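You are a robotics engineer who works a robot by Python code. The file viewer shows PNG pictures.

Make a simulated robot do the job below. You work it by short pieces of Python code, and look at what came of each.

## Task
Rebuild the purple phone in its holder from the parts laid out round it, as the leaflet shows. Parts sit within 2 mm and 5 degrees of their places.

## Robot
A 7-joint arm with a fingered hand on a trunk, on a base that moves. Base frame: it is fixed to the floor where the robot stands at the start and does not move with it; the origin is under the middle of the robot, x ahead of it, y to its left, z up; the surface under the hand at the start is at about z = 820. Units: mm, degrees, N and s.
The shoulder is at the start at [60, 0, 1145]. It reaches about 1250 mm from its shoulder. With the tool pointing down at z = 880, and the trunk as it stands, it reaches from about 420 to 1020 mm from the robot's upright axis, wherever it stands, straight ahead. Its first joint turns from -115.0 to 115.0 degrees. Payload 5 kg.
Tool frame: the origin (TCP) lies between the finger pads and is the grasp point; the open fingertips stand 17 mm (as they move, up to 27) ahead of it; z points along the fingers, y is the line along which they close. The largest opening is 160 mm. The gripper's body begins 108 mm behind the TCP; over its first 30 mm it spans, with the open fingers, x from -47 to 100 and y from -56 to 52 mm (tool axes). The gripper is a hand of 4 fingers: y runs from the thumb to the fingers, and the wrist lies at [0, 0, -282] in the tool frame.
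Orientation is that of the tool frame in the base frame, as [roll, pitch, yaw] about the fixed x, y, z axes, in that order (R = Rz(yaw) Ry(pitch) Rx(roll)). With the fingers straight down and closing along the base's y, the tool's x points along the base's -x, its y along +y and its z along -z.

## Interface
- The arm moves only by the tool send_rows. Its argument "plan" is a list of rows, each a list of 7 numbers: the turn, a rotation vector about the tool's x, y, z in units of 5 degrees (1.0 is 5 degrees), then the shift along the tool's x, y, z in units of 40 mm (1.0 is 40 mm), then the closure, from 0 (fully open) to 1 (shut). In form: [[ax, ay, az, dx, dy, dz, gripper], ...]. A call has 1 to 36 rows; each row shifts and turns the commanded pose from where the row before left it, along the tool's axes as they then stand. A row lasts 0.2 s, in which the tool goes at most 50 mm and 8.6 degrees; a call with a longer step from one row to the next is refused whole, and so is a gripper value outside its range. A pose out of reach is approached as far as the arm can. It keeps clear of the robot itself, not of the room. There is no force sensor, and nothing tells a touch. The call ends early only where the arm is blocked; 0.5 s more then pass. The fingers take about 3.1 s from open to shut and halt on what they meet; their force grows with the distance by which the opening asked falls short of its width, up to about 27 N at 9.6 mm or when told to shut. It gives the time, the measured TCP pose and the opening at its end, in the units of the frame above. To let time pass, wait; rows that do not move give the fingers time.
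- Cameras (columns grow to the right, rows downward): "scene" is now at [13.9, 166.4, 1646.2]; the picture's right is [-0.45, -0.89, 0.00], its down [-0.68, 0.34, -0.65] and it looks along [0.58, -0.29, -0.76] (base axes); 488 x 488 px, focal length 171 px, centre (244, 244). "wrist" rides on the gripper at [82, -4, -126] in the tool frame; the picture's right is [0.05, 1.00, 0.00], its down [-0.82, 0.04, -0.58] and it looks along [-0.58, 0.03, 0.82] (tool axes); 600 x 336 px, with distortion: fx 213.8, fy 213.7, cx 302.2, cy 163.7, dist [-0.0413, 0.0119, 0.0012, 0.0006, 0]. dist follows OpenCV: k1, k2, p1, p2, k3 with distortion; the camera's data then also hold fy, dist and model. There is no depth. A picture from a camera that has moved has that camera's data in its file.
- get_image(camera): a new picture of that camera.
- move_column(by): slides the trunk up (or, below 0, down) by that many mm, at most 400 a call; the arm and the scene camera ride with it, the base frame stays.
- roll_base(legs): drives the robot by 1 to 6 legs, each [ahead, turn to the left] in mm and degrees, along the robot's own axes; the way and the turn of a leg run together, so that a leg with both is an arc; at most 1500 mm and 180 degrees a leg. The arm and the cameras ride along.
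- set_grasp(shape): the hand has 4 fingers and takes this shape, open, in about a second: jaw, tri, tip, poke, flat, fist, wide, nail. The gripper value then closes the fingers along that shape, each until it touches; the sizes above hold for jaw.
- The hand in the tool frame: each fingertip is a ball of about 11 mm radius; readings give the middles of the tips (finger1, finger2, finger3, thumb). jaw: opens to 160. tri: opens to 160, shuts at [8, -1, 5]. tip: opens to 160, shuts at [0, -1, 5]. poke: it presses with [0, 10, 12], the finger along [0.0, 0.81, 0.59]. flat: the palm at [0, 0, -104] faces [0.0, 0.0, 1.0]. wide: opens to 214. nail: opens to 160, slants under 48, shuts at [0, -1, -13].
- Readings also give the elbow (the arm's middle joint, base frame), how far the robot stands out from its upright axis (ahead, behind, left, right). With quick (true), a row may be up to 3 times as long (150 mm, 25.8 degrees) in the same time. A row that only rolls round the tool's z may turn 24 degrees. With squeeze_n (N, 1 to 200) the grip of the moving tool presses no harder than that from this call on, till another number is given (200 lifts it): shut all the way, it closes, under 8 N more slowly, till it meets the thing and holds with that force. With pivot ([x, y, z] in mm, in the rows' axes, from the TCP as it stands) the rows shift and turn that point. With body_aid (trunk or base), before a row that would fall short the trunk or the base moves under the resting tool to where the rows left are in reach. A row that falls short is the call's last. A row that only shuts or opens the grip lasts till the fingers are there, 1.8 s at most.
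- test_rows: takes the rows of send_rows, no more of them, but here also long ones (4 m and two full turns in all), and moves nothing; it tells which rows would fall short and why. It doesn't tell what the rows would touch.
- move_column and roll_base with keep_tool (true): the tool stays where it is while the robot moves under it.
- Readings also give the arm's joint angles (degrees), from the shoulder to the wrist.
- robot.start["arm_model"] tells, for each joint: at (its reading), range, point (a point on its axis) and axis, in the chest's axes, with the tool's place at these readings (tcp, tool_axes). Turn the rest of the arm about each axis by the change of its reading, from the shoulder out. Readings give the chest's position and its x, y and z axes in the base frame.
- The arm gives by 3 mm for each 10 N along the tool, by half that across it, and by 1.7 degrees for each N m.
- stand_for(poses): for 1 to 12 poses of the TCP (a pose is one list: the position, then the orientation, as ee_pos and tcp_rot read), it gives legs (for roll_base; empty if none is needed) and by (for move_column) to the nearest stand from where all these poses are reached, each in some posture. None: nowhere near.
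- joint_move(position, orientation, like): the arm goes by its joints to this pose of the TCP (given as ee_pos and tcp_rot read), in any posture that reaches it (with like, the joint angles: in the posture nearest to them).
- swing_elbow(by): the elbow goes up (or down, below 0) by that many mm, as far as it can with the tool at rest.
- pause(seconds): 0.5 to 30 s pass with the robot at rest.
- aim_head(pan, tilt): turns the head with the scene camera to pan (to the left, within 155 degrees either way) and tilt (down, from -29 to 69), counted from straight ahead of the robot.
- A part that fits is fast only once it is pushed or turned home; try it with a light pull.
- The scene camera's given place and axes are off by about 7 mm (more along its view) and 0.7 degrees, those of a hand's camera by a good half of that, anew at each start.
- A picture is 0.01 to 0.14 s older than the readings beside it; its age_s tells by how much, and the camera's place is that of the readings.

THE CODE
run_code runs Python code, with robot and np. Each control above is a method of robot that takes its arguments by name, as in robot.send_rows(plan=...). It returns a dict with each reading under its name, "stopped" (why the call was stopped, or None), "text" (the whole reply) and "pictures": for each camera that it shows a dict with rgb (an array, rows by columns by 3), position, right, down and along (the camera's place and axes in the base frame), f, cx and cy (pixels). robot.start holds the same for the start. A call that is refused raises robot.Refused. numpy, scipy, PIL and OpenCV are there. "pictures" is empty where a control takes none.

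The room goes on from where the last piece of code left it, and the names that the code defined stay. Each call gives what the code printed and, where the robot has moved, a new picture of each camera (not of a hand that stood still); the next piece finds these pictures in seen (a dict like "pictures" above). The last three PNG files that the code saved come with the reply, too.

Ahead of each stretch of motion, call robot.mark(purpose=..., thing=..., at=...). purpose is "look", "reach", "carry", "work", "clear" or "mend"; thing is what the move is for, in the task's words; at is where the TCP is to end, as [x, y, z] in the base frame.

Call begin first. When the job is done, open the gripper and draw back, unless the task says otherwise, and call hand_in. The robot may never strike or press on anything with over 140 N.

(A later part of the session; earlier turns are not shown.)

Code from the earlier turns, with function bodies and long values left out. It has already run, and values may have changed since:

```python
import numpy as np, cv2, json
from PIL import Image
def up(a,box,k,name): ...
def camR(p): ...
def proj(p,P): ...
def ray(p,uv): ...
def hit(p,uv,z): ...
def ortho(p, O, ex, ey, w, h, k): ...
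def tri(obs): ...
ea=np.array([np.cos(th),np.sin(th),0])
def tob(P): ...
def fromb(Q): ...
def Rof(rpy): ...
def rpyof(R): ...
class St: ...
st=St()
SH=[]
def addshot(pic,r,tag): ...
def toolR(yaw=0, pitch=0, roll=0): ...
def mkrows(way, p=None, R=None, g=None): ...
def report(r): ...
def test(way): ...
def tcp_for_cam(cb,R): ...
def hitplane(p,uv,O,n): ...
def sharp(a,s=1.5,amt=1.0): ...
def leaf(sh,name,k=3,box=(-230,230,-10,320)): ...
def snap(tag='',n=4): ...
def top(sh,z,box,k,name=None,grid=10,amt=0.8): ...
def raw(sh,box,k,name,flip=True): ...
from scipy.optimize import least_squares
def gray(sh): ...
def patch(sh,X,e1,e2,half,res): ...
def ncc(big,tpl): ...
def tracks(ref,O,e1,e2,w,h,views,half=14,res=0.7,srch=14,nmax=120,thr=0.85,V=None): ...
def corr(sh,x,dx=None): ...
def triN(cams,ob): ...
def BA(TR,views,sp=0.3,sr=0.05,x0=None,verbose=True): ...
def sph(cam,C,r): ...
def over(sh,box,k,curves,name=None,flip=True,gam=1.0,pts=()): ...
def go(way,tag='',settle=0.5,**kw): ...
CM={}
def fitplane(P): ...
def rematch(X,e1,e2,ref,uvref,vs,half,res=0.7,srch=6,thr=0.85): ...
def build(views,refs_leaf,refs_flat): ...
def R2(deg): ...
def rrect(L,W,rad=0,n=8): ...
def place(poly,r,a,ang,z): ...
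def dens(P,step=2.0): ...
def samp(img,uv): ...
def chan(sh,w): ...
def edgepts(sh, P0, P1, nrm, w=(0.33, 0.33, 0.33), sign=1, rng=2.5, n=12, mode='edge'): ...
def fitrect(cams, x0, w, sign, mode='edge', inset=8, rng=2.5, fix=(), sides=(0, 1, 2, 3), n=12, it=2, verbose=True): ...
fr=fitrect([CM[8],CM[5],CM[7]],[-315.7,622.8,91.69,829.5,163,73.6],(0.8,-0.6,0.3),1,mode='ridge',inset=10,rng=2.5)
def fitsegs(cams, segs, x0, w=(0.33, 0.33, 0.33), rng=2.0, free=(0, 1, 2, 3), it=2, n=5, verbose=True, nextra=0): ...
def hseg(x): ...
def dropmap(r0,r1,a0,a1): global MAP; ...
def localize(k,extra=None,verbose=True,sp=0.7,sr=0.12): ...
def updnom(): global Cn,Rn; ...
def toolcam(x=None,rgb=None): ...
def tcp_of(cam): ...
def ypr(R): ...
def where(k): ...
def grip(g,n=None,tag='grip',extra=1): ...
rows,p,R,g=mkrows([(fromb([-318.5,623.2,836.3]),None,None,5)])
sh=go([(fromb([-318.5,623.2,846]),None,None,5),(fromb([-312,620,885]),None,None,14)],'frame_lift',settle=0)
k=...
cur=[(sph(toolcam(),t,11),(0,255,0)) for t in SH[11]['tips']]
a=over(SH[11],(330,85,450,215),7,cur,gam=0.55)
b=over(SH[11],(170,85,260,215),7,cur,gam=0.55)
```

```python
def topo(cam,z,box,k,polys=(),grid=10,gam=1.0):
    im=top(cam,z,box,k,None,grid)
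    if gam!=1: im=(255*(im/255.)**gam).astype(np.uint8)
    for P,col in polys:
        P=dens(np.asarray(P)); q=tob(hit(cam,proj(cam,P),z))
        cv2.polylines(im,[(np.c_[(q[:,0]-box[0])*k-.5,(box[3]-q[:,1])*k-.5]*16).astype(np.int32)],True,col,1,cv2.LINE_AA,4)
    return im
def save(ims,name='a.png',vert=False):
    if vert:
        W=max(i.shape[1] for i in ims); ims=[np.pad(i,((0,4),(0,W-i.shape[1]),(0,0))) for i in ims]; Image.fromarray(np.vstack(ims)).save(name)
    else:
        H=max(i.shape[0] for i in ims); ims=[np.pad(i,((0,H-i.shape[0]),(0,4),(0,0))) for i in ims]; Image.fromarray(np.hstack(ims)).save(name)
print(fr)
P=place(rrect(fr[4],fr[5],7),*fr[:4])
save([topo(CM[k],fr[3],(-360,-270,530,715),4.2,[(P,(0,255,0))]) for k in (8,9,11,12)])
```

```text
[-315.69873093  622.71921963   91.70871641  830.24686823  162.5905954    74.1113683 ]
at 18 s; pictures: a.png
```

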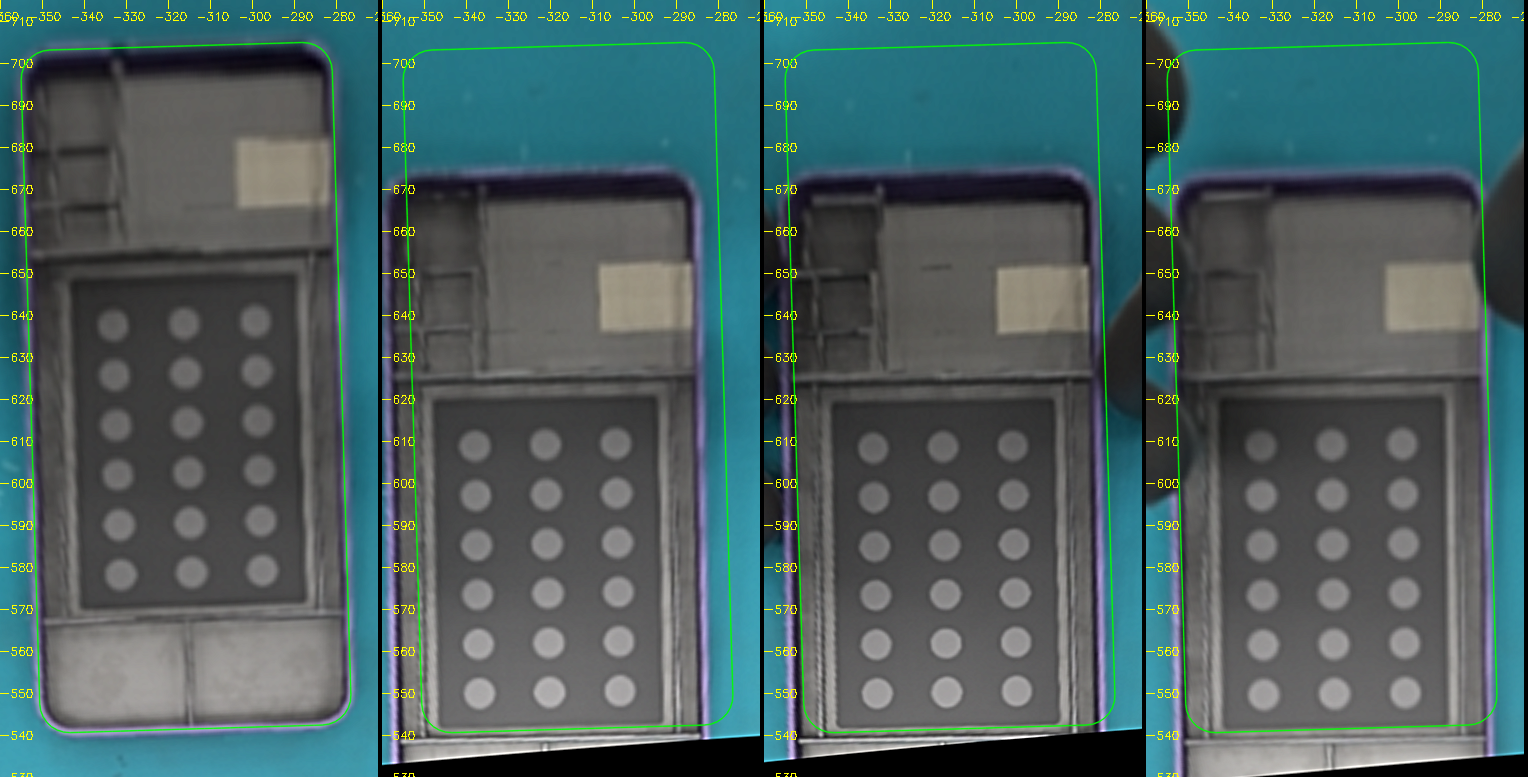

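```python
dropmap(-362,-270,530,715)
for k in (9,10,11,12): localize(k)
# dot model from shot 8
def dots_in(cam,r,a,ang,z,DL):
    g=gray(cam); out=[]
    t=np.arange(-5.5,5.51,0.25); U,V=np.meshgrid(t,t)
    for d in DL:
        c=np.array(d,float); ok=True
        for it in range(4):
            P=place(np.c_[U.ravel()+c[0],V.ravel()+c[1]],r,a,ang,z); uv=proj(cam,P)
            if not np.isfinite(uv).all() or uv[:,0].min()<1 or uv[:,0].max()>598 or uv[:,1].min()<1 or uv[:,1].max()>334: ok=False;break
            v=cv2.remap(g,uv[:,0].astype(np.float32).reshape(U.shape),uv[:,1].astype(np.float32).reshape(U.shape),cv2.INTER_CUBIC)
            rr=np.hypot(U,V); bg=np.median(v[(rr>4.8)&(rr<5.5)]); fg=np.median(v[rr<2])
            if fg<bg*1.15: ok=False;break
            w=np.clip(((v-bg)/(fg-bg)-0.25)*2,0,1)*(rr<5.5); c=c+[(w*U).sum()/w.sum(),(w*V).sum()/w.sum()]
        area=w.sum()/16 if ok else 0
        out.append(np.r_[c,area] if ok else [np.nan]*3)
    return np.array(out)
DL0=np.array([[x,y] for x in (-43.5,-31.6,-19.7,-7.8,4.1,16) for y in (-17,0,17)])
D8=dots_in(CM[8],fr[0],fr[1],fr[2],823.4,DL0); print(D8.round(2))
save([topo(CM[k],826,(-410,-340,520,620),5) for k in (0,8,11,12)])
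```

```text
dropped 27
loc 9 [0.19 0.48 1.3  0.09 0.1  0.04] +- [0.12 0.12 0.06 0.04 0.02 0.02] n 37 leaf 4 med 0.11 edges 0 None
loc 10 [ 0.79 -0.22 -0.4   0.04  0.12 -0.04] +- [0.17 0.12 0.09 0.05 0.05 0.02] n 23 leaf 3 med 0.17 edges 0 None
loc 11 [ 0.17  1.76 -0.82  0.01  0.11  0.08] +- [0.17 0.12 0.09 0.05 0.04 0.02] n 24 leaf 3 med 0.17 edges 0 None
loc 12 [ 0.96  0.46 -1.15  0.03  0.07 -0.01] +- [0.11 0.13 0.06 0.04 0.02 0.01] n 49 leaf 8 med 0.11 edges 0 None
[[-42.37 -17.39  44.42]
 [-42.37   0.06  45.04]
 [-42.39  17.55  44.97]
 [-30.18 -17.37  44.05]
 [-30.15   0.1   45.3 ]
 [-30.14  17.59  44.62]
 [-17.74 -17.35  43.56]
 [-17.73   0.12  44.62]
 [-17.76  17.6   43.43]
 [ -5.4  -17.38  44.79]
 [ -5.35   0.07  44.97]
 [ -5.46  17.64  44.19]
 [  6.99 -17.49  44.21]
 [  6.97   0.08  44.53]
 [  6.9   17.62  43.56]
 [ 19.14 -17.48  42.99]
 [ 19.1    0.05  43.41]
 [ 19.08  17.57  43.57]]
at 18 s; pictures: a.png
```

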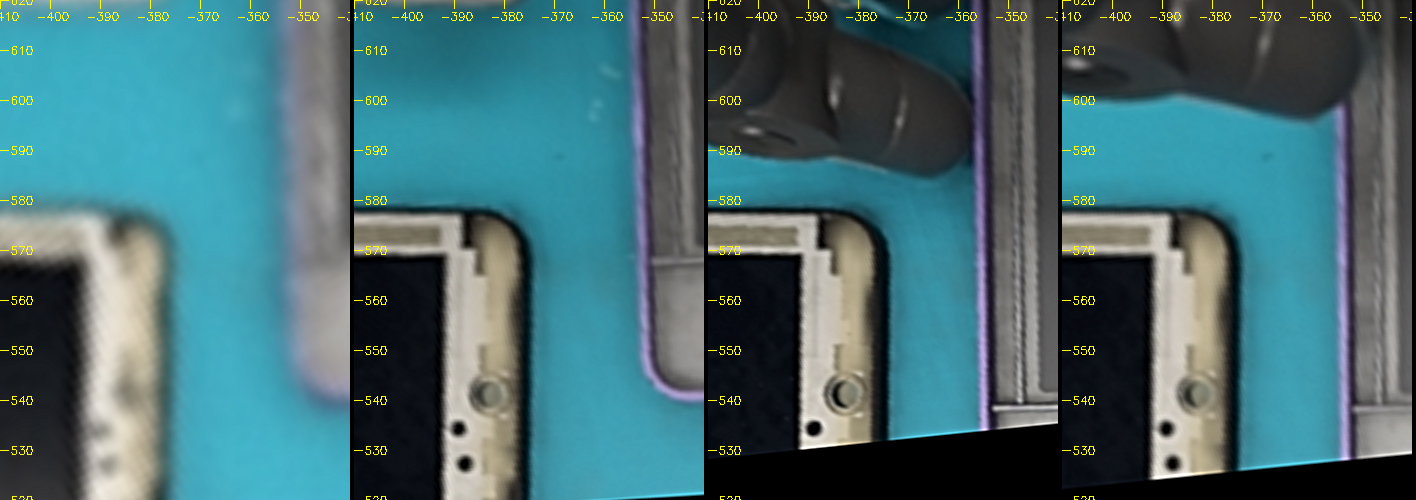

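```python
DL=np.array([[-42.4+12.3*i,0.1+y] for i in range(6) for y in (-17.5,0,17.5)])
def frame2d(cam,x0,z):
    x=np.array(x0[:3],float)
    for it in range(2):
        D=dots_in(cam,x[0],x[1],x[2],z,DL); ok=np.isfinite(D[:,0])&(np.abs(D[:,2]-44.3)<6)
        Q=tob(place(D[ok,:2],x[0],x[1],x[2],z))[:,:2]
        o=least_squares(lambda y:(DL[ok]@R2(y[2]).T+y[:2]-Q).ravel(),x,loss='cauchy',f_scale=0.2); x=o.x
    print('frame',x.round(2),ok.sum(),np.abs(o.fun).mean().round(2)); return x
frame2d(CM[9],[-319.5,593,91],823.4);frame2d(CM[10],[-319.5,593,91],823.4);frame2d(CM[11],[-317,593,91],823.4); fx=frame2d(CM[12],[-315.5,593,91],823.4)
robot.mark(purpose='mend',thing='phone frame, grip it anew',at=fromb([fx[0]+2,fx[1]+10,837]).tolist())
r=robot.send_rows(plan=[[0,0,0,0,0,0,0.48]]); st.g=0.48; report(r)
Rg=toolR(fx[2]-90-0.2,0,0.2)
sh=go([(fromb([fx[0]+0.8,fx[1]+10.5,846]),Rg,None,10)],'frame2a'); k=len(SH)-1
localize(k); where(k); frame2d(CM[k],fx,823.4); print(st.last['fingertips'])
```

```text
frame [-320.9   592.77   91.  ] 18 0.02
frame [-320.89  592.78   91.01] 18 0.02
frame [-317.23  592.79   90.94] 18 0.02
frame [-315.86  592.47   90.71] 18 0.04
t 19.3 stopped None | bench [-308.9  619.7  884.8] err(b) [ 3.1 -0.3 -0.2] rot err [-0.1   0.2  -0.05] open 81.3 j [7.0, 36.9, 8.5, 108.4, -7.5, 34.9, -59.5]
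t 21.2 stopped None | bench [-313.6  603.   845.5] err(b) [ 1.4  0.  -0.5] rot err [-0.1   0.2  -0.49] open 81.4 j [4.8, 39.6, 7.2, 110.4, -8.2, 30.5, -56.5]
shot 13 frame2a
loc 13 [-0.19  1.08 -0.84  0.06  0.04 -0.05] +- [0.13 0.12 0.06 0.04 0.03 0.02] n 31 leaf 3 med 0.2 edges 0 None
TCP(vision) [-313.65  603.07  845.44] [ 0.89 -0.19  0.5 ] | cmd [-315.06  602.97  846.  ] [ 0.51 -0.    0.2 ] | diff [ 1.41  0.1  -0.56] | read-vis [ 0.03 -0.05  0.06]
frame [-315.82  592.54   90.78] 18 0.04
[[29.6, 52.2, 6.3], [-0.9, 51.0, 5.7], [-29.8, 51.3, 5.9], [-0.3, -54.4, 3.5]]
at 21 s; pictures: scene, wrist
```

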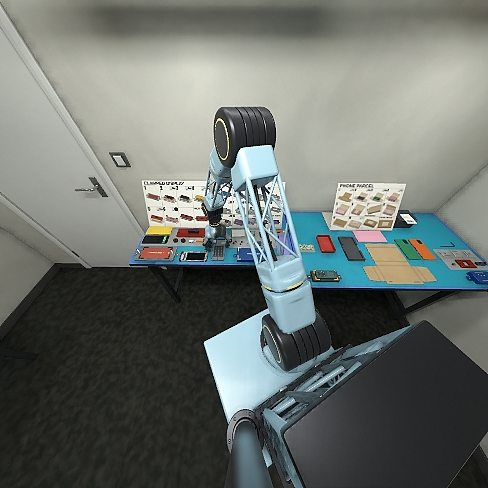

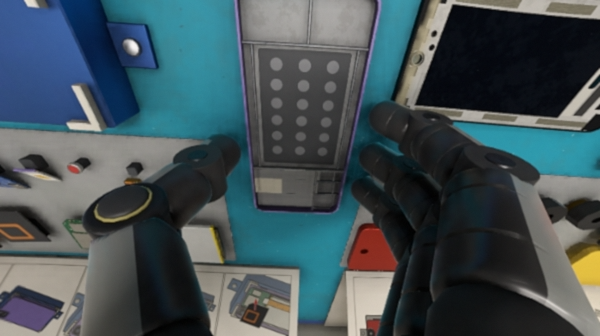

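```python
sh=go([(fromb([-315.3,603,834.5]),None,None,5)],'frame2b'); k=len(SH)-1
localize(k); where(k); frame2d(CM[k],fx,823.4); print(st.last['fingertips'])
```

```text
t 22.7 stopped None | bench [-312.4  602.8  838.2] err(b) [ 2.9 -0.2  3.7] rot err [-0.3   0.1  -0.29] open 81.7 j [4.8, 40.3, 7.2, 110.4, -8.3, 29.7, -56.5]
shot 14 frame2b
loc 14 [ 0.47  0.25  0.1  -0.04  0.17 -0.06] +- [0.14 0.12 0.06 0.04 0.03 0.02] n 26 leaf 2 med 0.24 edges 0 None
TCP(vision) [-313.84  603.34  838.43] [ 0.94 -0.1   0.72] | cmd [-315.3  603.   834.5] [ 0.51 -0.    0.2 ] | diff [1.46 0.34 3.93] | read-vis [ 1.48 -0.59 -0.23]
frame [-315.75  592.55   90.77] 18 0.03
[[29.6, 52.2, 6.3], [-0.4, 52.2, 5.6], [-30.2, 51.8, 5.9], [-0.3, -54.4, 3.5]]
at 23 s; pictures: scene, wrist
```

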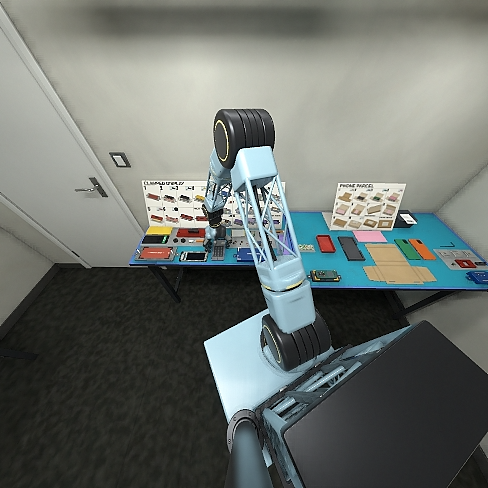

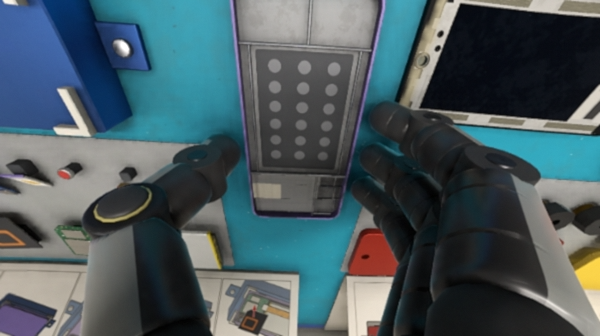

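```python
def move(way,**kw):
    rows,p,R,g=mkrows(way); r=robot.send_rows(plan=rows,**kw); st.p,st.R,st.g,st.last=p,R,g,r
    if r['stopped']: print(r['text'])
    return r
r=move([(fromb([-315.6,603,837.6]),None,None,5)])
sh=grip(1.0,5,'frame2grip',2); k=len(SH)-1; localize(k); where(k); frame2d(CM[k],fx,823.4)
robot.mark(purpose='carry',thing='phone frame into the holder',at=fromb([-100,545,864]).tolist())
sh=go([(fromb([-315.6,603,849]),None,None,4)],'frame2lift'); k=len(SH)-1; localize(k); where(k); print(st.last['fingertips'])
a=raw(SH[-2],(210,0,400,225),4,None); b=raw(sh,(210,0,400,225),4,None); save([a,b])
```

```text
t 24.5 stopped None | bench [-315.9  603.1  837.9] err(b) [-0.3  0.1  0.3] rot err [-0.3   0.1  -0.29] open 73.3 j [4.7, 40.2, 7.2, 110.3, -8.3, 29.8, -56.5]
tips [[31.0, 45.8, 6.4], [-0.5, 46.3, 7.5], [-29.8, 46.2, 5.3], [0.4, -51.4, 4.0]]
shot 15 frame2grip
loc 15 [ 0.42  0.9   0.08 -0.06  0.04 -0.  ] +- [0.15 0.12 0.06 0.04 0.03 0.02] n 25 leaf 2 med 0.19 edges 0 None
TCP(vision) [-315.37  603.53  838.98] [ 0.95 -0.06  0.73] | cmd [-315.6  603.   837.6] [ 0.51 -0.    0.2 ] | diff [0.23 0.53 1.38] | read-vis [-0.53 -0.42 -1.08]
frame [-316.28  592.55   90.93] 18 0.04
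t 26.1 stopped None | bench [-314.   602.5  849.8] err(b) [ 1.6 -0.5  0.8] rot err [-0.1   0.2  -0.39] open 45.0 j [4.9, 39.1, 7.3, 110.4, -8.2, 31.0, -56.5]
shot 16 frame2lift
loc 16 [ 0.25  0.84  0.22  0.05  0.15 -0.1 ] +- [0.12 0.12 0.05 0.04 0.02 0.02] n 39 leaf 3 med 0.15 edges 0 None
TCP(vision) [-313.78  603.57  850.31] [ 0.87 -0.2   0.48] | cmd [-315.6  603.   849. ] [ 0.51 -0.    0.2 ] | diff [1.82 0.57 1.31] | read-vis [-0.24 -1.08 -0.51]
[[30.8, 32.9, 5.7], [0.1, 33.1, 5.3], [-30.2, 32.4, 6.5], [-0.1, -35.8, 4.3]]
at 26 s; pictures: scene, wrist, a.png
```

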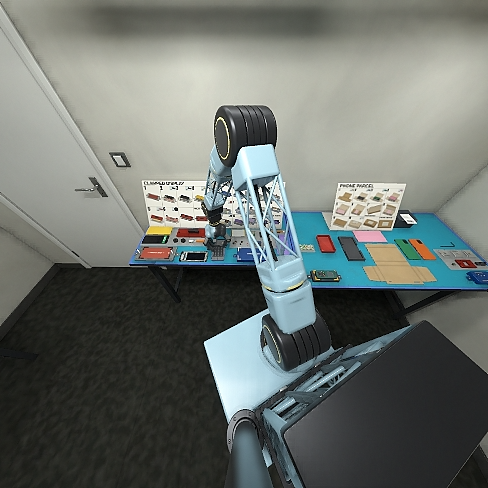

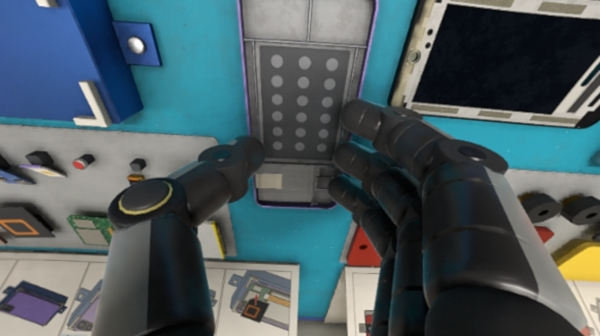

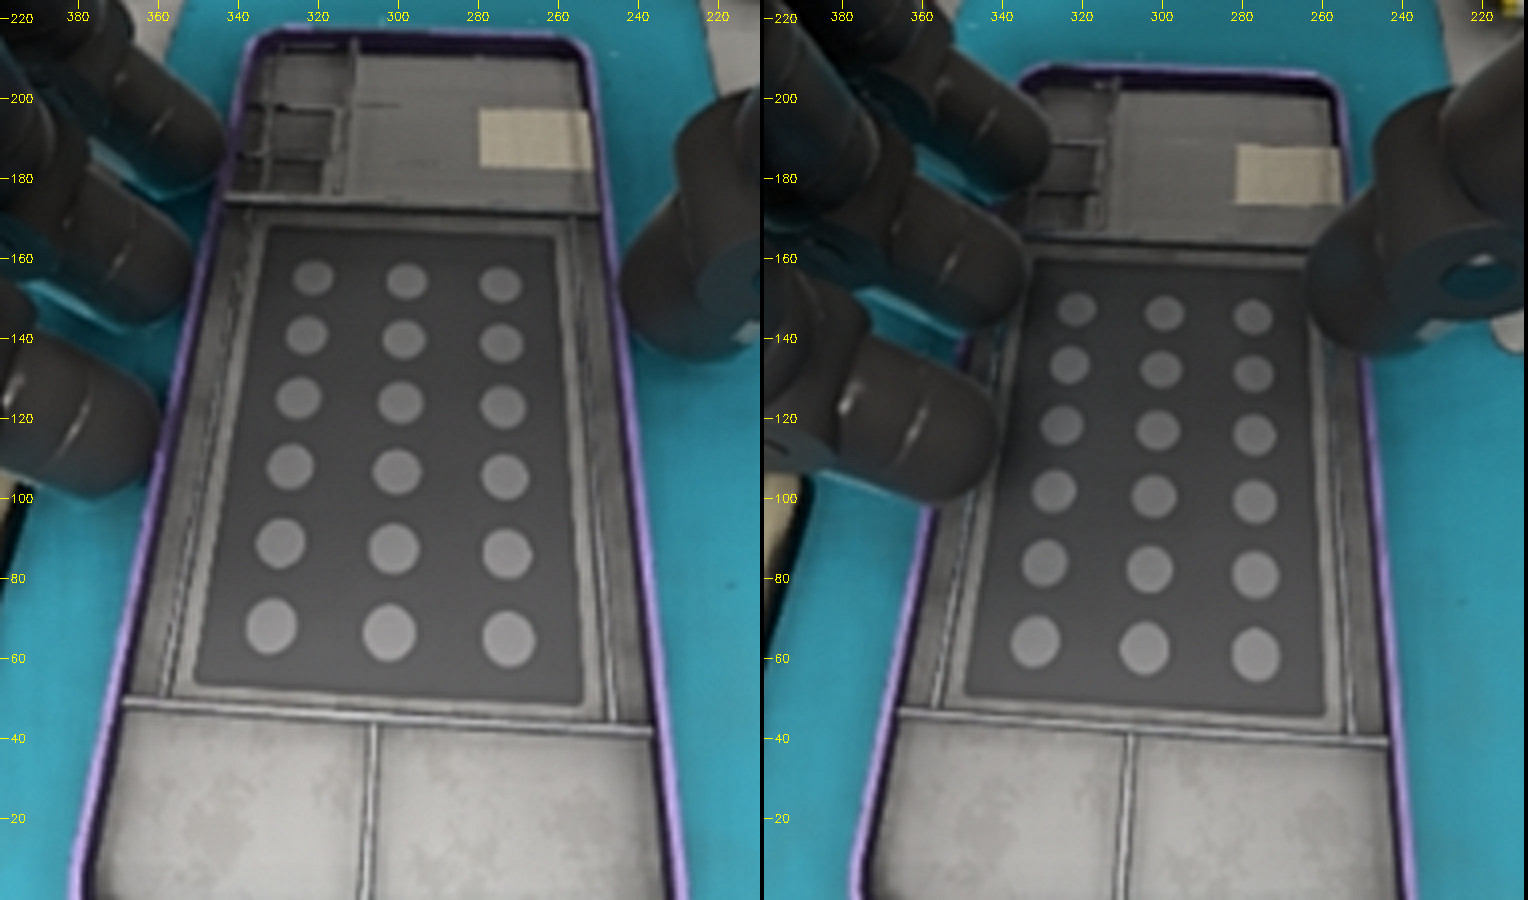

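```python
robot.mark(purpose='mend',thing='phone frame, change to the nail grasp',at=fromb([-315,596,880]).tolist())
r=move([(fromb([-315.6,598,880]),None,0.6,12)])
r=robot.set_grasp(shape='nail'); st.g=0; st.last=r; print(r['text'])
sh=grip(0.46,20,'nail85'); k=len(SH)-1; localize(k); where(k); frame2d(CM[k],fx,823.4)
cur=[(sph(toolcam(),t,11),(0,255,0)) for t in st.last['fingertips']]
over(sh,(130,60,520,260),4,cur,'a.png',gam=0.55);
```

```text
t: 28.3
ee_pos: [674.9, 15.5, 880.4]
tcp_rot: [179.6, -0.3, 154.4]
opening: 159.5
shape: nail
fingertips: [[29.2, 116.3, -8.4], [-0.1, 88.9, 7.4], [-30.2, 118.0, -8.7], [-0.4, -92.4, 5.0]]
joint angles: [5.1, 36.0, 8.0, 111.1, -7.8, 33.4, -56.5]
elbow: [389.5, -23.5, 1523.3]
trunk travel left (down, up): [-500.0, 490.0]
robot x, y, heading: [2.3, -0.7, 0.1]
stands out: [769.0, 310.0, 350.0, 350.0]
chest position: [-0.3, 0.6, 1144.4]
chest axes: [[1.0, 0.0, -0.0001], [0.0, 1.0, -0.0001], [0.0001, 0.0001, 1.0]]
head pan, tilt: [-26.6, 49.7]
t 30.6 stopped None | bench [-315.   597.   880.3] err(b) [ 0.6 -1.   0.3] rot err [-0.1   0.2  -0.49] open 87.6 j [5.1, 36.0, 8.0, 111.1, -7.8, 33.4, -56.5]
tips [[29.5, 120.5, -12.3], [0.0, 51.8, 5.3], [-29.2, 121.8, -12.4], [-0.8, -58.6, 4.6]]
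shot 17 nail85
loc 17 [-0.68 -0.35 -0.74  0.09 -0.09  0.03] +- [0.12 0.13 0.06 0.04 0.02 0.01] n 46 leaf 6 med 0.08 edges 0 None
TCP(vision) [-314.96  597.24  880.89] [ 0.85 -0.22  0.45] | cmd [-315.6  598.   880. ] [ 0.51 -0.    0.2 ] | diff [ 0.64 -0.76  0.89] | read-vis [-0.01 -0.26 -0.59]
frame [-315.9   592.21   90.56] 18 0.04
at 31 s; pictures: scene, wrist, a.png
```

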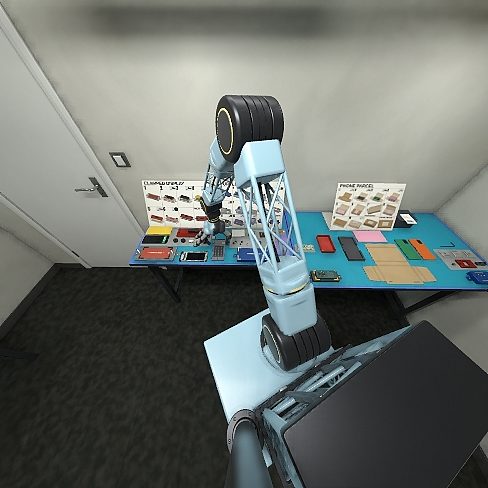

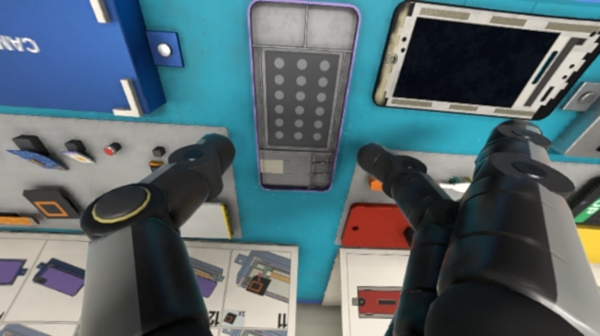

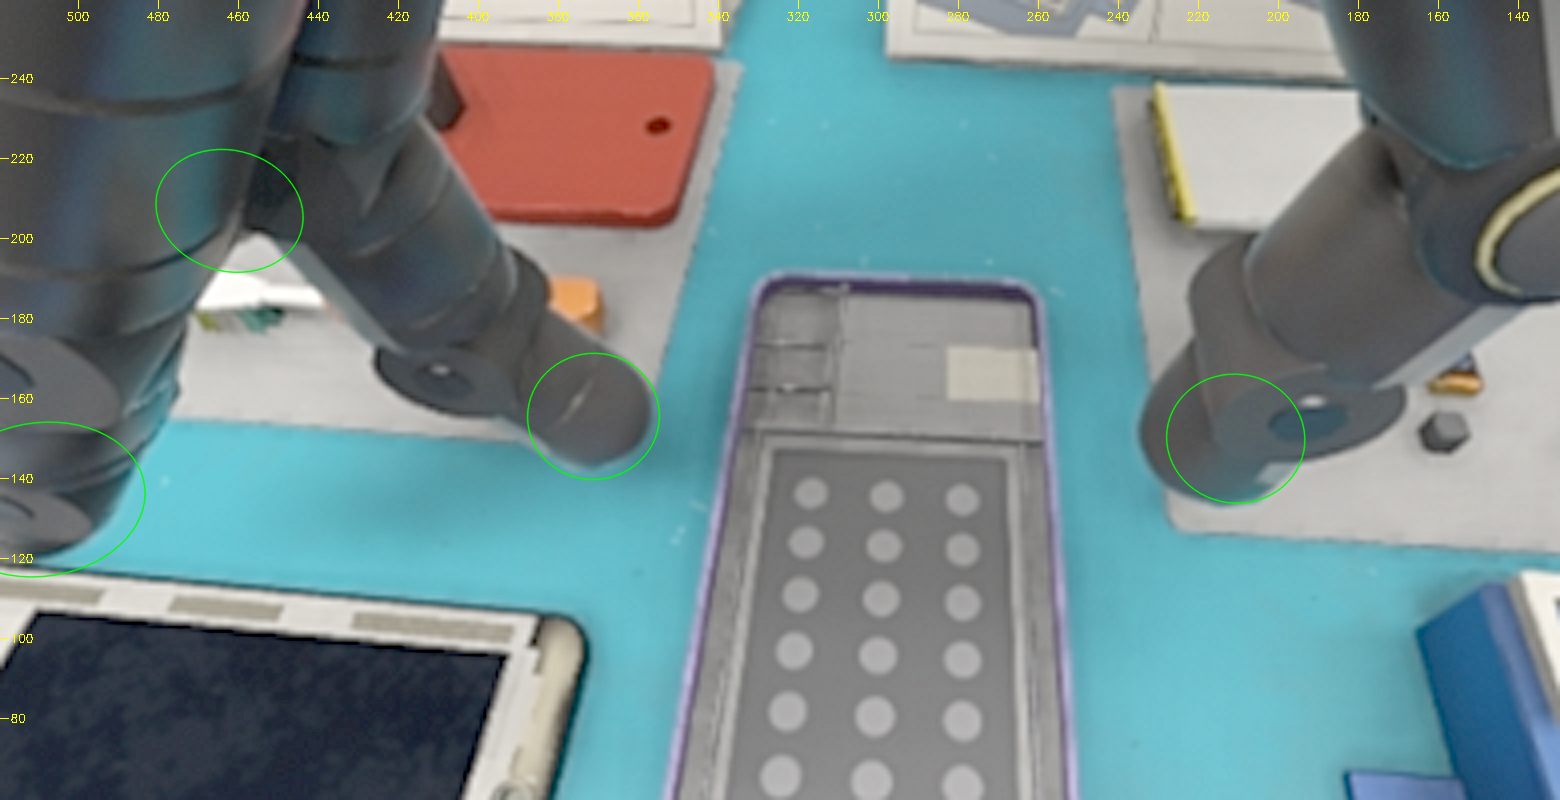

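```python
ims=[]
for g in (0.55,0.70):
    sh=grip(g,None,'nail%.2f'%g)
    cur=[(sph(toolcam(),st.last['fingertips'][1],11),(0,255,0)),(sph(toolcam(),st.last['fingertips'][3],13),(0,255,0))]
    ims.append(over(sh,(170,115,430,215),5.5,cur,None,gam=0.55))
save(ims,'a.png',True)
save([topo(CM[7],820,(-260,0,465,520),5),topo(CM[0],820,(-420,-160,465,520),5)],'b.png',True)
```

```text
t 31.9 stopped None | bench [-315.   597.1  880.4] err(b) [ 0.6 -0.9  0.4] rot err [-0.1   0.2  -0.49] open 72.2 j [5.1, 36.0, 8.0, 111.1, -7.8, 33.4, -56.5]
tips [[30.1, 120.0, -10.1], [-0.3, 43.7, 5.9], [-29.2, 121.8, -12.4], [-0.3, -49.0, 4.5]]
shot 18 nail0.55
t 33.4 stopped None | bench [-314.9  597.1  880.3] err(b) [ 0.7 -0.9  0.3] rot err [-0.1   0.2  -0.49] open 48.9 j [5.1, 36.0, 8.0, 111.1, -7.8, 33.4, -56.5]
tips [[30.1, 120.1, -11.2], [0.3, 33.7, -11.7], [-30.6, 123.9, -13.8], [0.0, -37.8, -11.2]]
shot 19 nail0.70
at 33 s; pictures: scene, wrist, a.png, b.png
```

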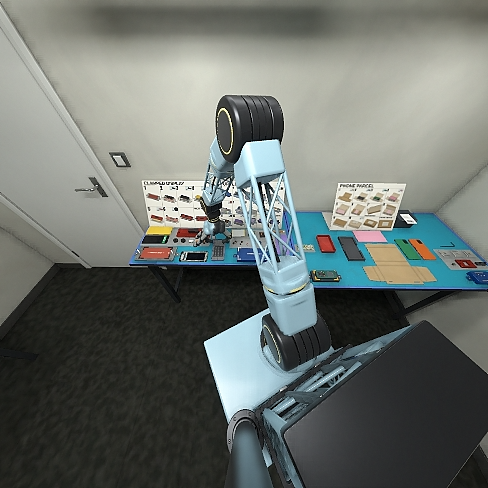

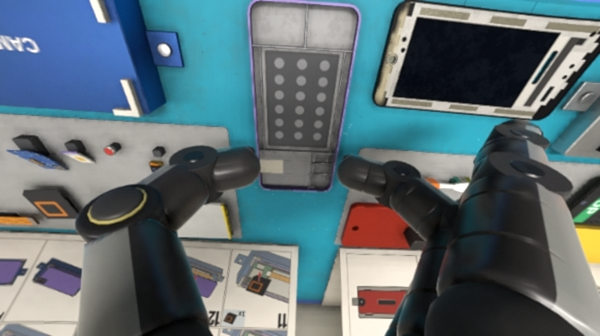

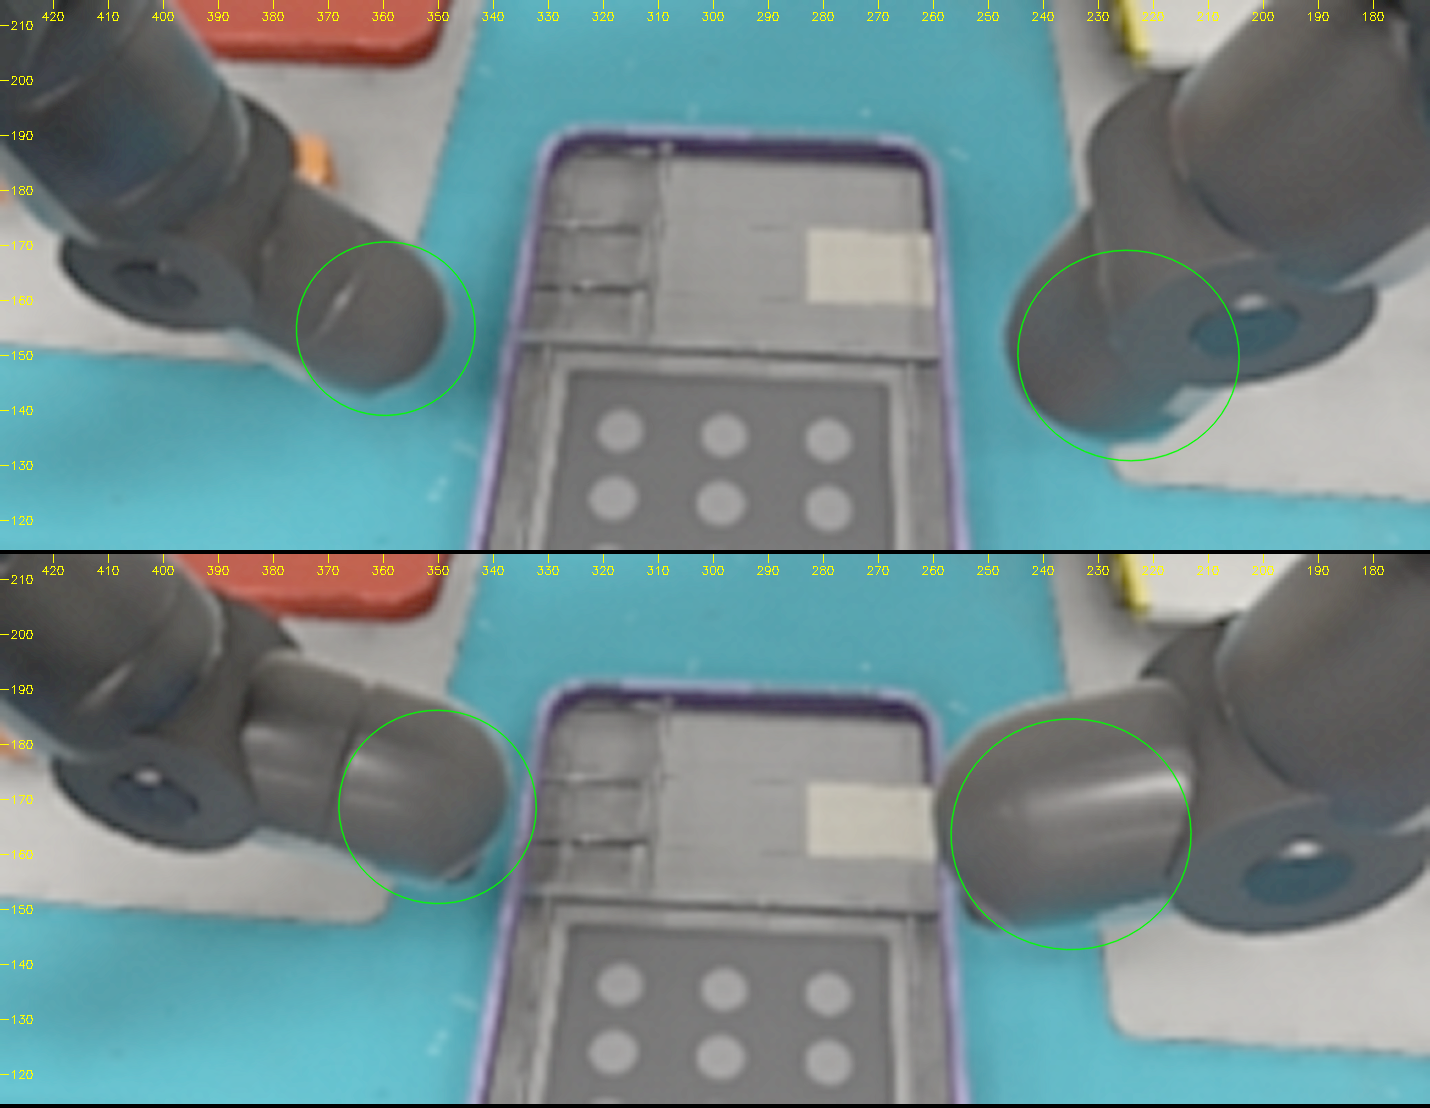

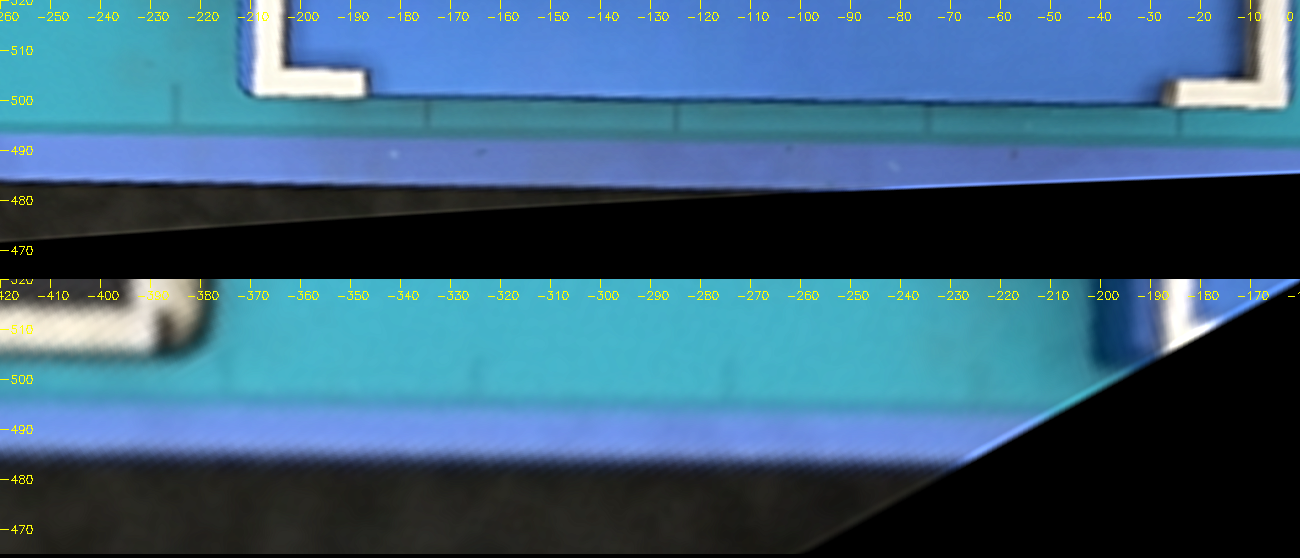

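```python
robot.mark(purpose='mend',thing='phone frame, slide its end over the bench edge',at=fromb([-305,511,838.5]).tolist())
r=robot.set_grasp(shape='jaw'); st.g=0; st.last=r
fx=frame2d(CM[17],fx,823.4)
Rg=toolR(0.2,0,0.0)
r=move([(fromb([-315.5,604,862]),Rg,0.47,2.4),(fromb([-315.3,603,846]),Rg,0.48,6)]); report(r)
sh=snap('frame3a'); k=len(SH)-1; localize(k); where(k); frame2d(CM[k],fx,823.4)
```

```text
frame [-315.9   592.21   90.56] 18 0.04
t 37.0 stopped None | bench [-313.8  601.3  846.3] err(b) [ 1.5 -1.7  0.3] rot err [ 0.3  0.3 -0.1] open 83.0 j [3.2, 39.5, 5.5, 110.3, -6.9, 30.9, -56.8]
loc 20 [-0.12 -0.6   0.4  -0.   -0.   -0.01] +- [0.13 0.12 0.06 0.04 0.03 0.02] n 32 leaf 3 med 0.13 edges 0 None
TCP(vision) [-314.27  602.47  845.88] [ 0.31 -0.3  -0.05] | cmd [-315.3  603.   846. ] [ 0.2 -0.   0. ] | diff [ 1.03 -0.53 -0.12] | read-vis [ 0.52 -1.19  0.42]
frame [-315.84  592.23   90.59] 18 0.03
at 37 s; pictures: scene, wrist
```

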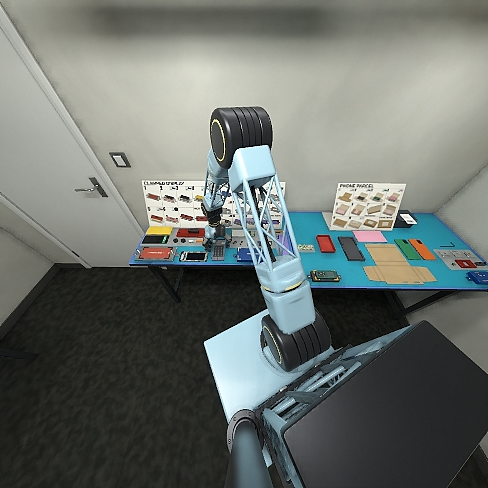

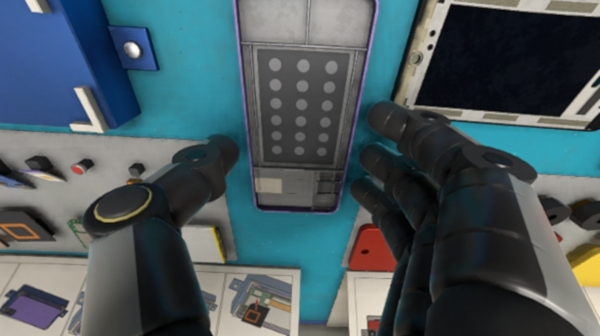

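```python
r=move([(fromb([-315.8,603,838.3]),None,None,5)])
sh=grip(1.0,4,'frame3grip',1); k=len(SH)-1; localize(k); where(k); f1=frame2d(CM[k],fx,823.4)
sh=go([(fromb([-309,596,838.3]),None,None,6),(fromb([-307,555,838.3]),None,None,9)],'frame3drag'); k=len(SH)-1; localize(k); where(k); f2=frame2d(CM[k],f1+[9,-48,0],823.4); print(st.last['fingertips'])
```

```text
t 39.1 stopped None | bench [-315.8  600.7  838.7] err(b) [-0.  -2.3  0.4] rot err [ 0.1  0.2 -0.1] open 71.1 j [3.2, 40.1, 5.6, 110.3, -7.0, 30.0, -56.8]
tips [[29.4, 45.3, 7.3], [0.0, 45.5, 7.3], [-29.2, 45.6, 5.8], [-0.7, -49.6, 4.2]]
shot 21 frame3grip
loc 21 [ 0.02  0.56  1.04  0.07  0.14 -0.01] +- [0.13 0.12 0.06 0.04 0.03 0.02] n 26 leaf 2 med 0.15 edges 0 None
TCP(vision) [-314.97  602.26  839.39] [ 0.37 -0.12  0.22] | cmd [-315.8  603.   838.3] [ 0.2 -0.   0. ] | diff [ 0.83 -0.74  1.09] | read-vis [-0.84 -1.56 -0.69]
frame [-315.65  592.14   90.44] 18 0.04
t 41.4 stopped None | bench [-307.   554.   838.9] err(b) [ 0.  -1.   0.6] rot err [ 0.1  0.2 -0.2] open 70.8 j [1.7, 37.1, 5.3, 117.3, -7.2, 26.0, -54.8]
shot 22 frame3drag
loc 22 [0.4  1.   1.4  0.02 0.03 0.  ] +- [0.18 0.18 0.08 0.05 0.03 0.02] n 32 leaf 3 med 0.17 edges 0 None
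TCP(vision) [-306.56  554.1   839.62] [ 0.37 -0.13  0.12] | cmd [-307.   555.   838.3] [ 0.2 -0.   0. ] | diff [ 0.44 -0.9   1.32] | read-vis [-0.41 -0.06 -0.72]
frame [-307.97  543.98   90.62] 18 0.04
[[30.0, 45.7, 7.0], [0.0, 45.5, 7.3], [-29.1, 45.8, 7.9], [-0.7, -49.6, 4.2]]
at 41 s; pictures: scene, wrist
```

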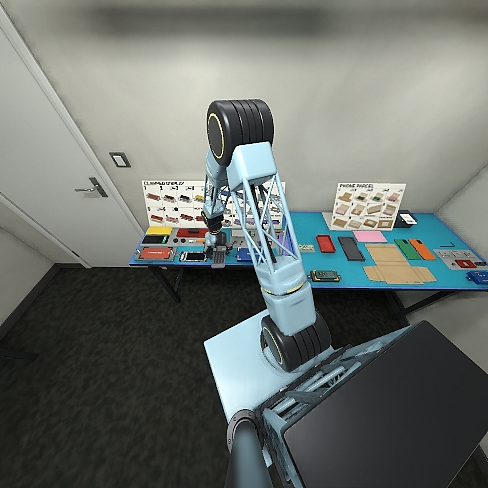

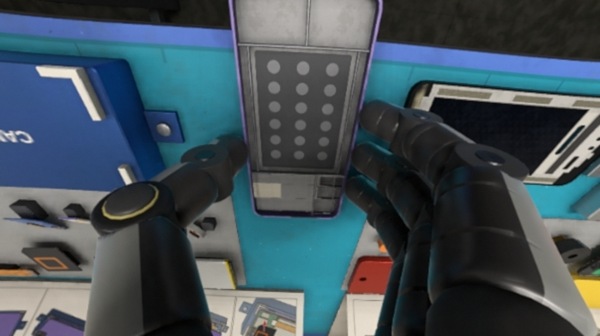

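```python
save([topo(CM[22],821.3,(-440,-170,450,520),5.5),topo(CM[7],821.3,(-440,-170,450,520),5.5)],'a.png',True)
for k in (22,7,0):
    out=[]
    for r0,r1 in ((-420,-370),(-260,-225)):
        for a0,w,sg in ((485,(0,0,1),1),(495,(-1,1,0),1)):
            u=edgepts(CM[k],fromb([r0,a0,821.3]),fromb([r1,a0,821.3]),ea,w=w,sign=sg,rng=4,n=5)
            out.append(np.round(np.median(tob(hit(CM[k],u,821.3))[:,1]),1) if len(u) else None)
    print(k,tob(CM[k]['position']).round(),out)
```

```text
22 [-306.  476.  959.] [np.float64(485.7), np.float64(494.7), np.float64(483.9), np.float64(493.1)]
7 [-136.  507. 1019.] [None, np.float64(494.7), np.float64(484.0), np.float64(493.2)]
0 [-347.  443. 1275.] [np.float64(485.2), np.float64(495.4), np.float64(483.4), np.float64(493.5)]
at 41 s; pictures: a.png
```

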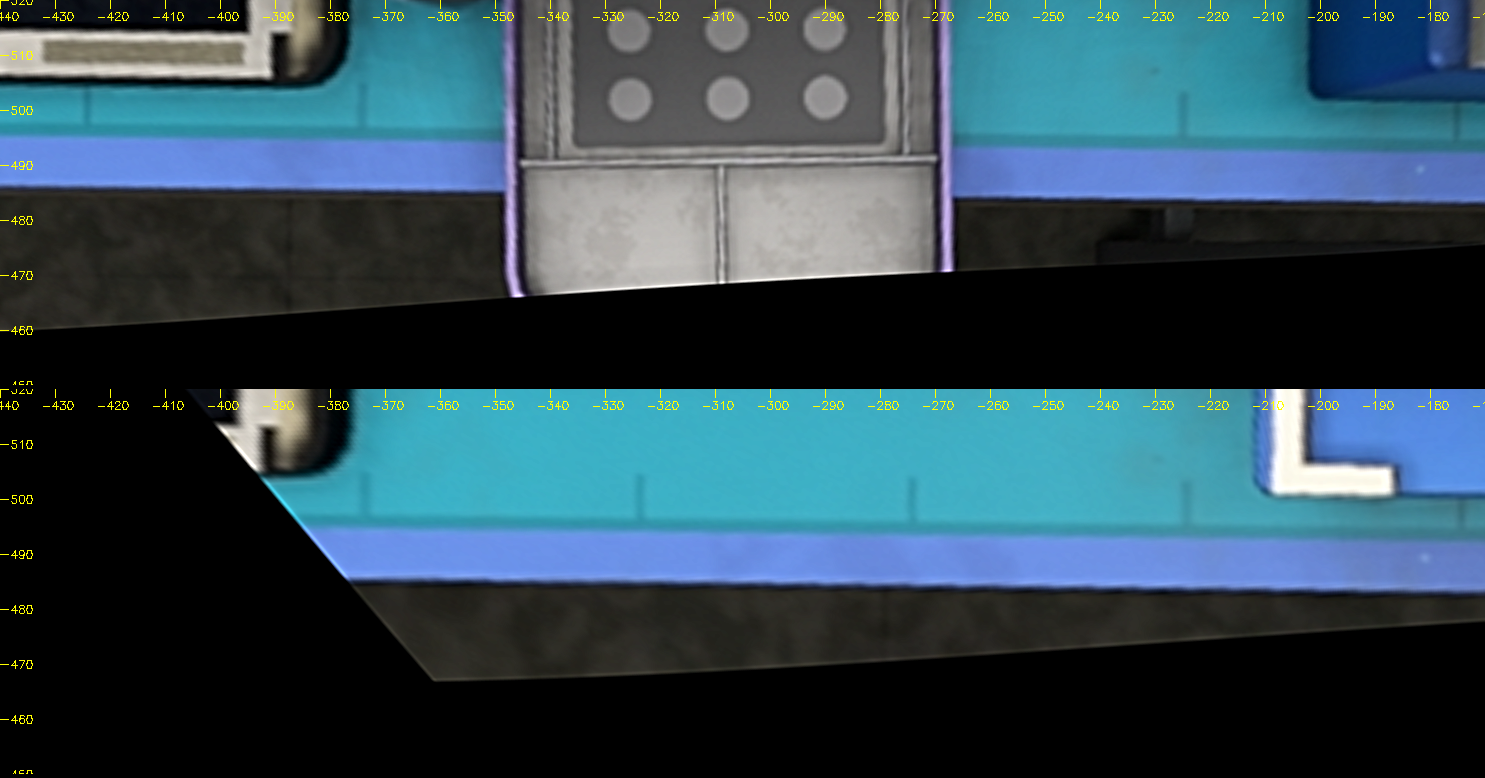

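```python
sh=go([(fromb([-307,511,838.3]),None,None,7)],'frame3drag2'); k=len(SH)-1; localize(k); where(k); f3=frame2d(CM[k],f2+[0,-44,0],823.4)
assert 497<f3[1]<504
r=robot.send_rows(plan=[[0,0,0,0,0,0,0.47]]); st.g=0.47
r=move([(fromb([-307,505,850]),None,None,8),(fromb([-307.5,473,853]),toolR(0.4,0,1.0),0.3,12)])
r=robot.set_grasp(shape='tri'); st.g=0; print(r['fingertips'])
sh=grip(0.46,20,'tri86'); k=len(SH)-1; localize(k); where(k); f3=frame2d(CM[k],f3,823.4)
```

```text
t 43.7 stopped None | bench [-305.2  509.8  840.8] err(b) [ 1.8 -1.2  2.5] rot err [ 0.1  0.1 -0.1] open 70.6 j [-0.7, 34.8, 5.0, 122.9, -7.3, 22.6, -52.3]
shot 23 frame3drag2
loc 23 [ 0.6   1.33  0.9  -0.03  0.03 -0.04] +- [0.27 0.2  0.11 0.06 0.04 0.03] n 22 leaf 0 med 0.25 edges 0 None
TCP(vision) [-306.19  510.07  839.27] [ 0.34 -0.09  0.12] | cmd [-307.   511.   838.3] [ 0.2 -0.   0. ] | diff [ 0.81 -0.93  0.97] | read-vis [ 0.96 -0.3   1.53]
frame [-307.56  500.55   91.08] 18 0.05
[[30.0, 88.4, 6.9], [-0.4, 90.3, 6.0], [-30.6, 123.0, -12.5], [-0.6, -90.7, 4.0]]
t 49.6 stopped None | bench [-305.4  472.7  854.4] err(b) [ 2.1 -0.3  1.4] rot err [ 0.  -0.   0.2] open 86.2 j [-1.4, 31.3, 6.1, 127.8, -6.5, 20.6, -51.1]
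tips [[30.5, 53.0, 6.0], [-0.8, 53.2, 5.6], [-29.6, 124.9, -15.4], [0.1, -56.6, 4.0]]
shot 24 tri86
loc 24 [ 1.72 -0.78 -0.43  0.11  0.15  0.02] +- [0.31 0.38 0.29 0.09 0.06 0.04] n 13 leaf 0 med 0.23 edges 0 None
TCP(vision) [-306.17  472.76  853.56] [ 0.35 -0.01  1.24] | cmd [-307.5  473.   853. ] [ 0.4 -0.   1. ] | diff [ 1.33 -0.24  0.56] | read-vis [ 0.76 -0.06  0.84]
frame [-307.01  500.02   91.04] 18 0.06
at 50 s; pictures: scene, wrist
```

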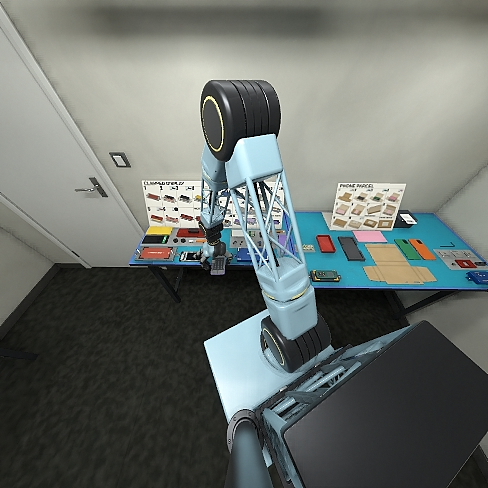

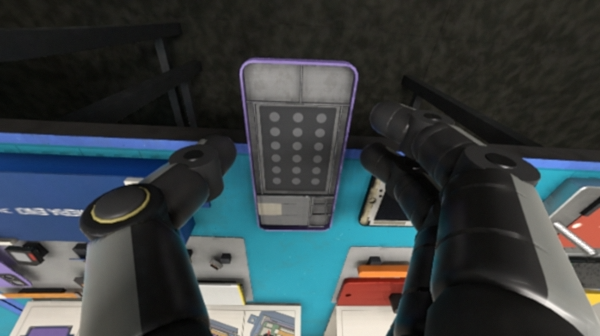

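```python
robot.mark(purpose='reach',thing='phone frame',at=fromb([-306,472,833]).tolist())
sh=go([(fromb([-307.2,472.2,832.3]),toolR(1.0,0,1.0),None,6)],'frame4low',settle=0); k=len(SH)-1; localize(k); where(k); f4=frame2d(CM[k],f3,823.4)
sh=grip(1.0,12,'frame4grip',1); k=len(SH)-1; localize(k); where(k); f4=frame2d(CM[k],f3,823.4)
```

```text
t 50.9 stopped None | bench [-305.6  470.7  831.3] err(b) [ 1.6 -1.5 -1. ] rot err [ 0.    0.11 -0.3 ] open 86.2 j [-1.8, 33.6, 5.7, 127.9, -7.3, 18.3, -51.3]
shot 25 frame4low
loc 25 [-0.32 -0.11  0.62  0.05  0.12 -0.08] +- [0.29 0.25 0.19 0.06 0.06 0.03] n 15 leaf 0 med 0.17 edges 0 None
TCP(vision) [-305.    470.82  832.47] [ 1.38 -0.14  1.13] | cmd [-307.2  472.2  832.3] [ 1. -0.  1.] | diff [ 2.2  -1.38  0.17] | read-vis [-0.63 -0.14 -1.17]
frame [-306.87  500.19   91.06] 18 0.08
t 52.4 stopped None | bench [-305.6  470.8  830.8] err(b) [ 1.6 -1.4 -1.5] rot err [ 0.1  0.2 -0.2] open 70.6 j [-1.8, 33.7, 5.6, 127.9, -7.3, 18.2, -51.2]
tips [[30.0, 45.5, 6.3], [0.1, 45.8, 6.6], [-30.0, 112.0, -3.4], [-0.3, -48.7, 3.7]]
shot 26 frame4grip
loc 26 [ 0.42 -0.31  0.38  0.03  0.09 -0.  ] +- [0.29 0.24 0.19 0.06 0.05 0.03] n 16 leaf 0 med 0.15 edges 0 None
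TCP(vision) [-305.1   470.99  832.03] [ 1.27 -0.09  1.08] | cmd [-307.2  472.2  832.3] [ 1. -0.  1.] | diff [ 2.1  -1.21 -0.27] | read-vis [-0.48 -0.17 -1.23]
frame [-307.74  500.37   91.79] 18 0.07
at 52 s; pictures: scene, wrist
```

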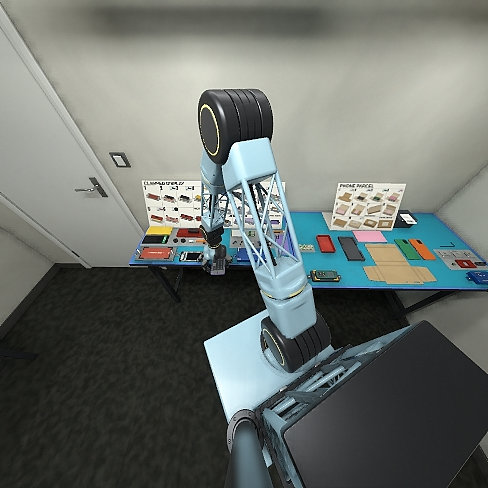

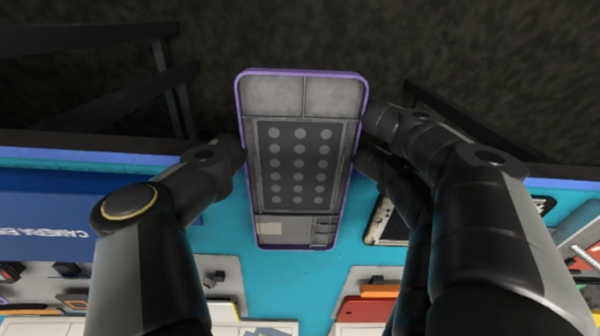

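```python
robot.mark(purpose='carry',thing='phone frame into the holder',at=fromb([-138,545,858]).tolist())
sh=go([(fromb([-307.2,472.2,841]),None,None,4)],'frame4lift'); k=len(SH)-1; localize(k); where(k); print(st.last['fingertips'])
a=raw(SH[-2],(210,55,400,260),4,None); b=raw(sh,(210,55,400,260),4,None); save([a,b])
```

```text
t 54.0 stopped None | bench [-305.   471.9  841.9] err(b) [ 2.2 -0.3  0.9] rot err [ 0.1  0.  -0.2] open 70.2 j [-1.4, 32.6, 6.1, 127.8, -7.2, 19.5, -51.5]
shot 27 frame4lift
loc 27 [ 0.28  0.4   0.95  0.06  0.04 -0.04] +- [0.3  0.28 0.22 0.07 0.05 0.03] n 18 leaf 0 med 0.2 edges 0 None
TCP(vision) [-306.53  471.86  842.2 ] [ 1.27 -0.21  1.05] | cmd [-307.2  472.2  841. ] [ 1. -0.  1.] | diff [ 0.67 -0.34  1.2 ] | read-vis [ 1.53  0.03 -0.3 ]
[[30.0, 45.5, 6.3], [0.1, 45.8, 6.6], [-30.5, 107.4, -1.1], [-0.3, -48.7, 3.7]]
at 54 s; pictures: scene, wrist, a.png
```

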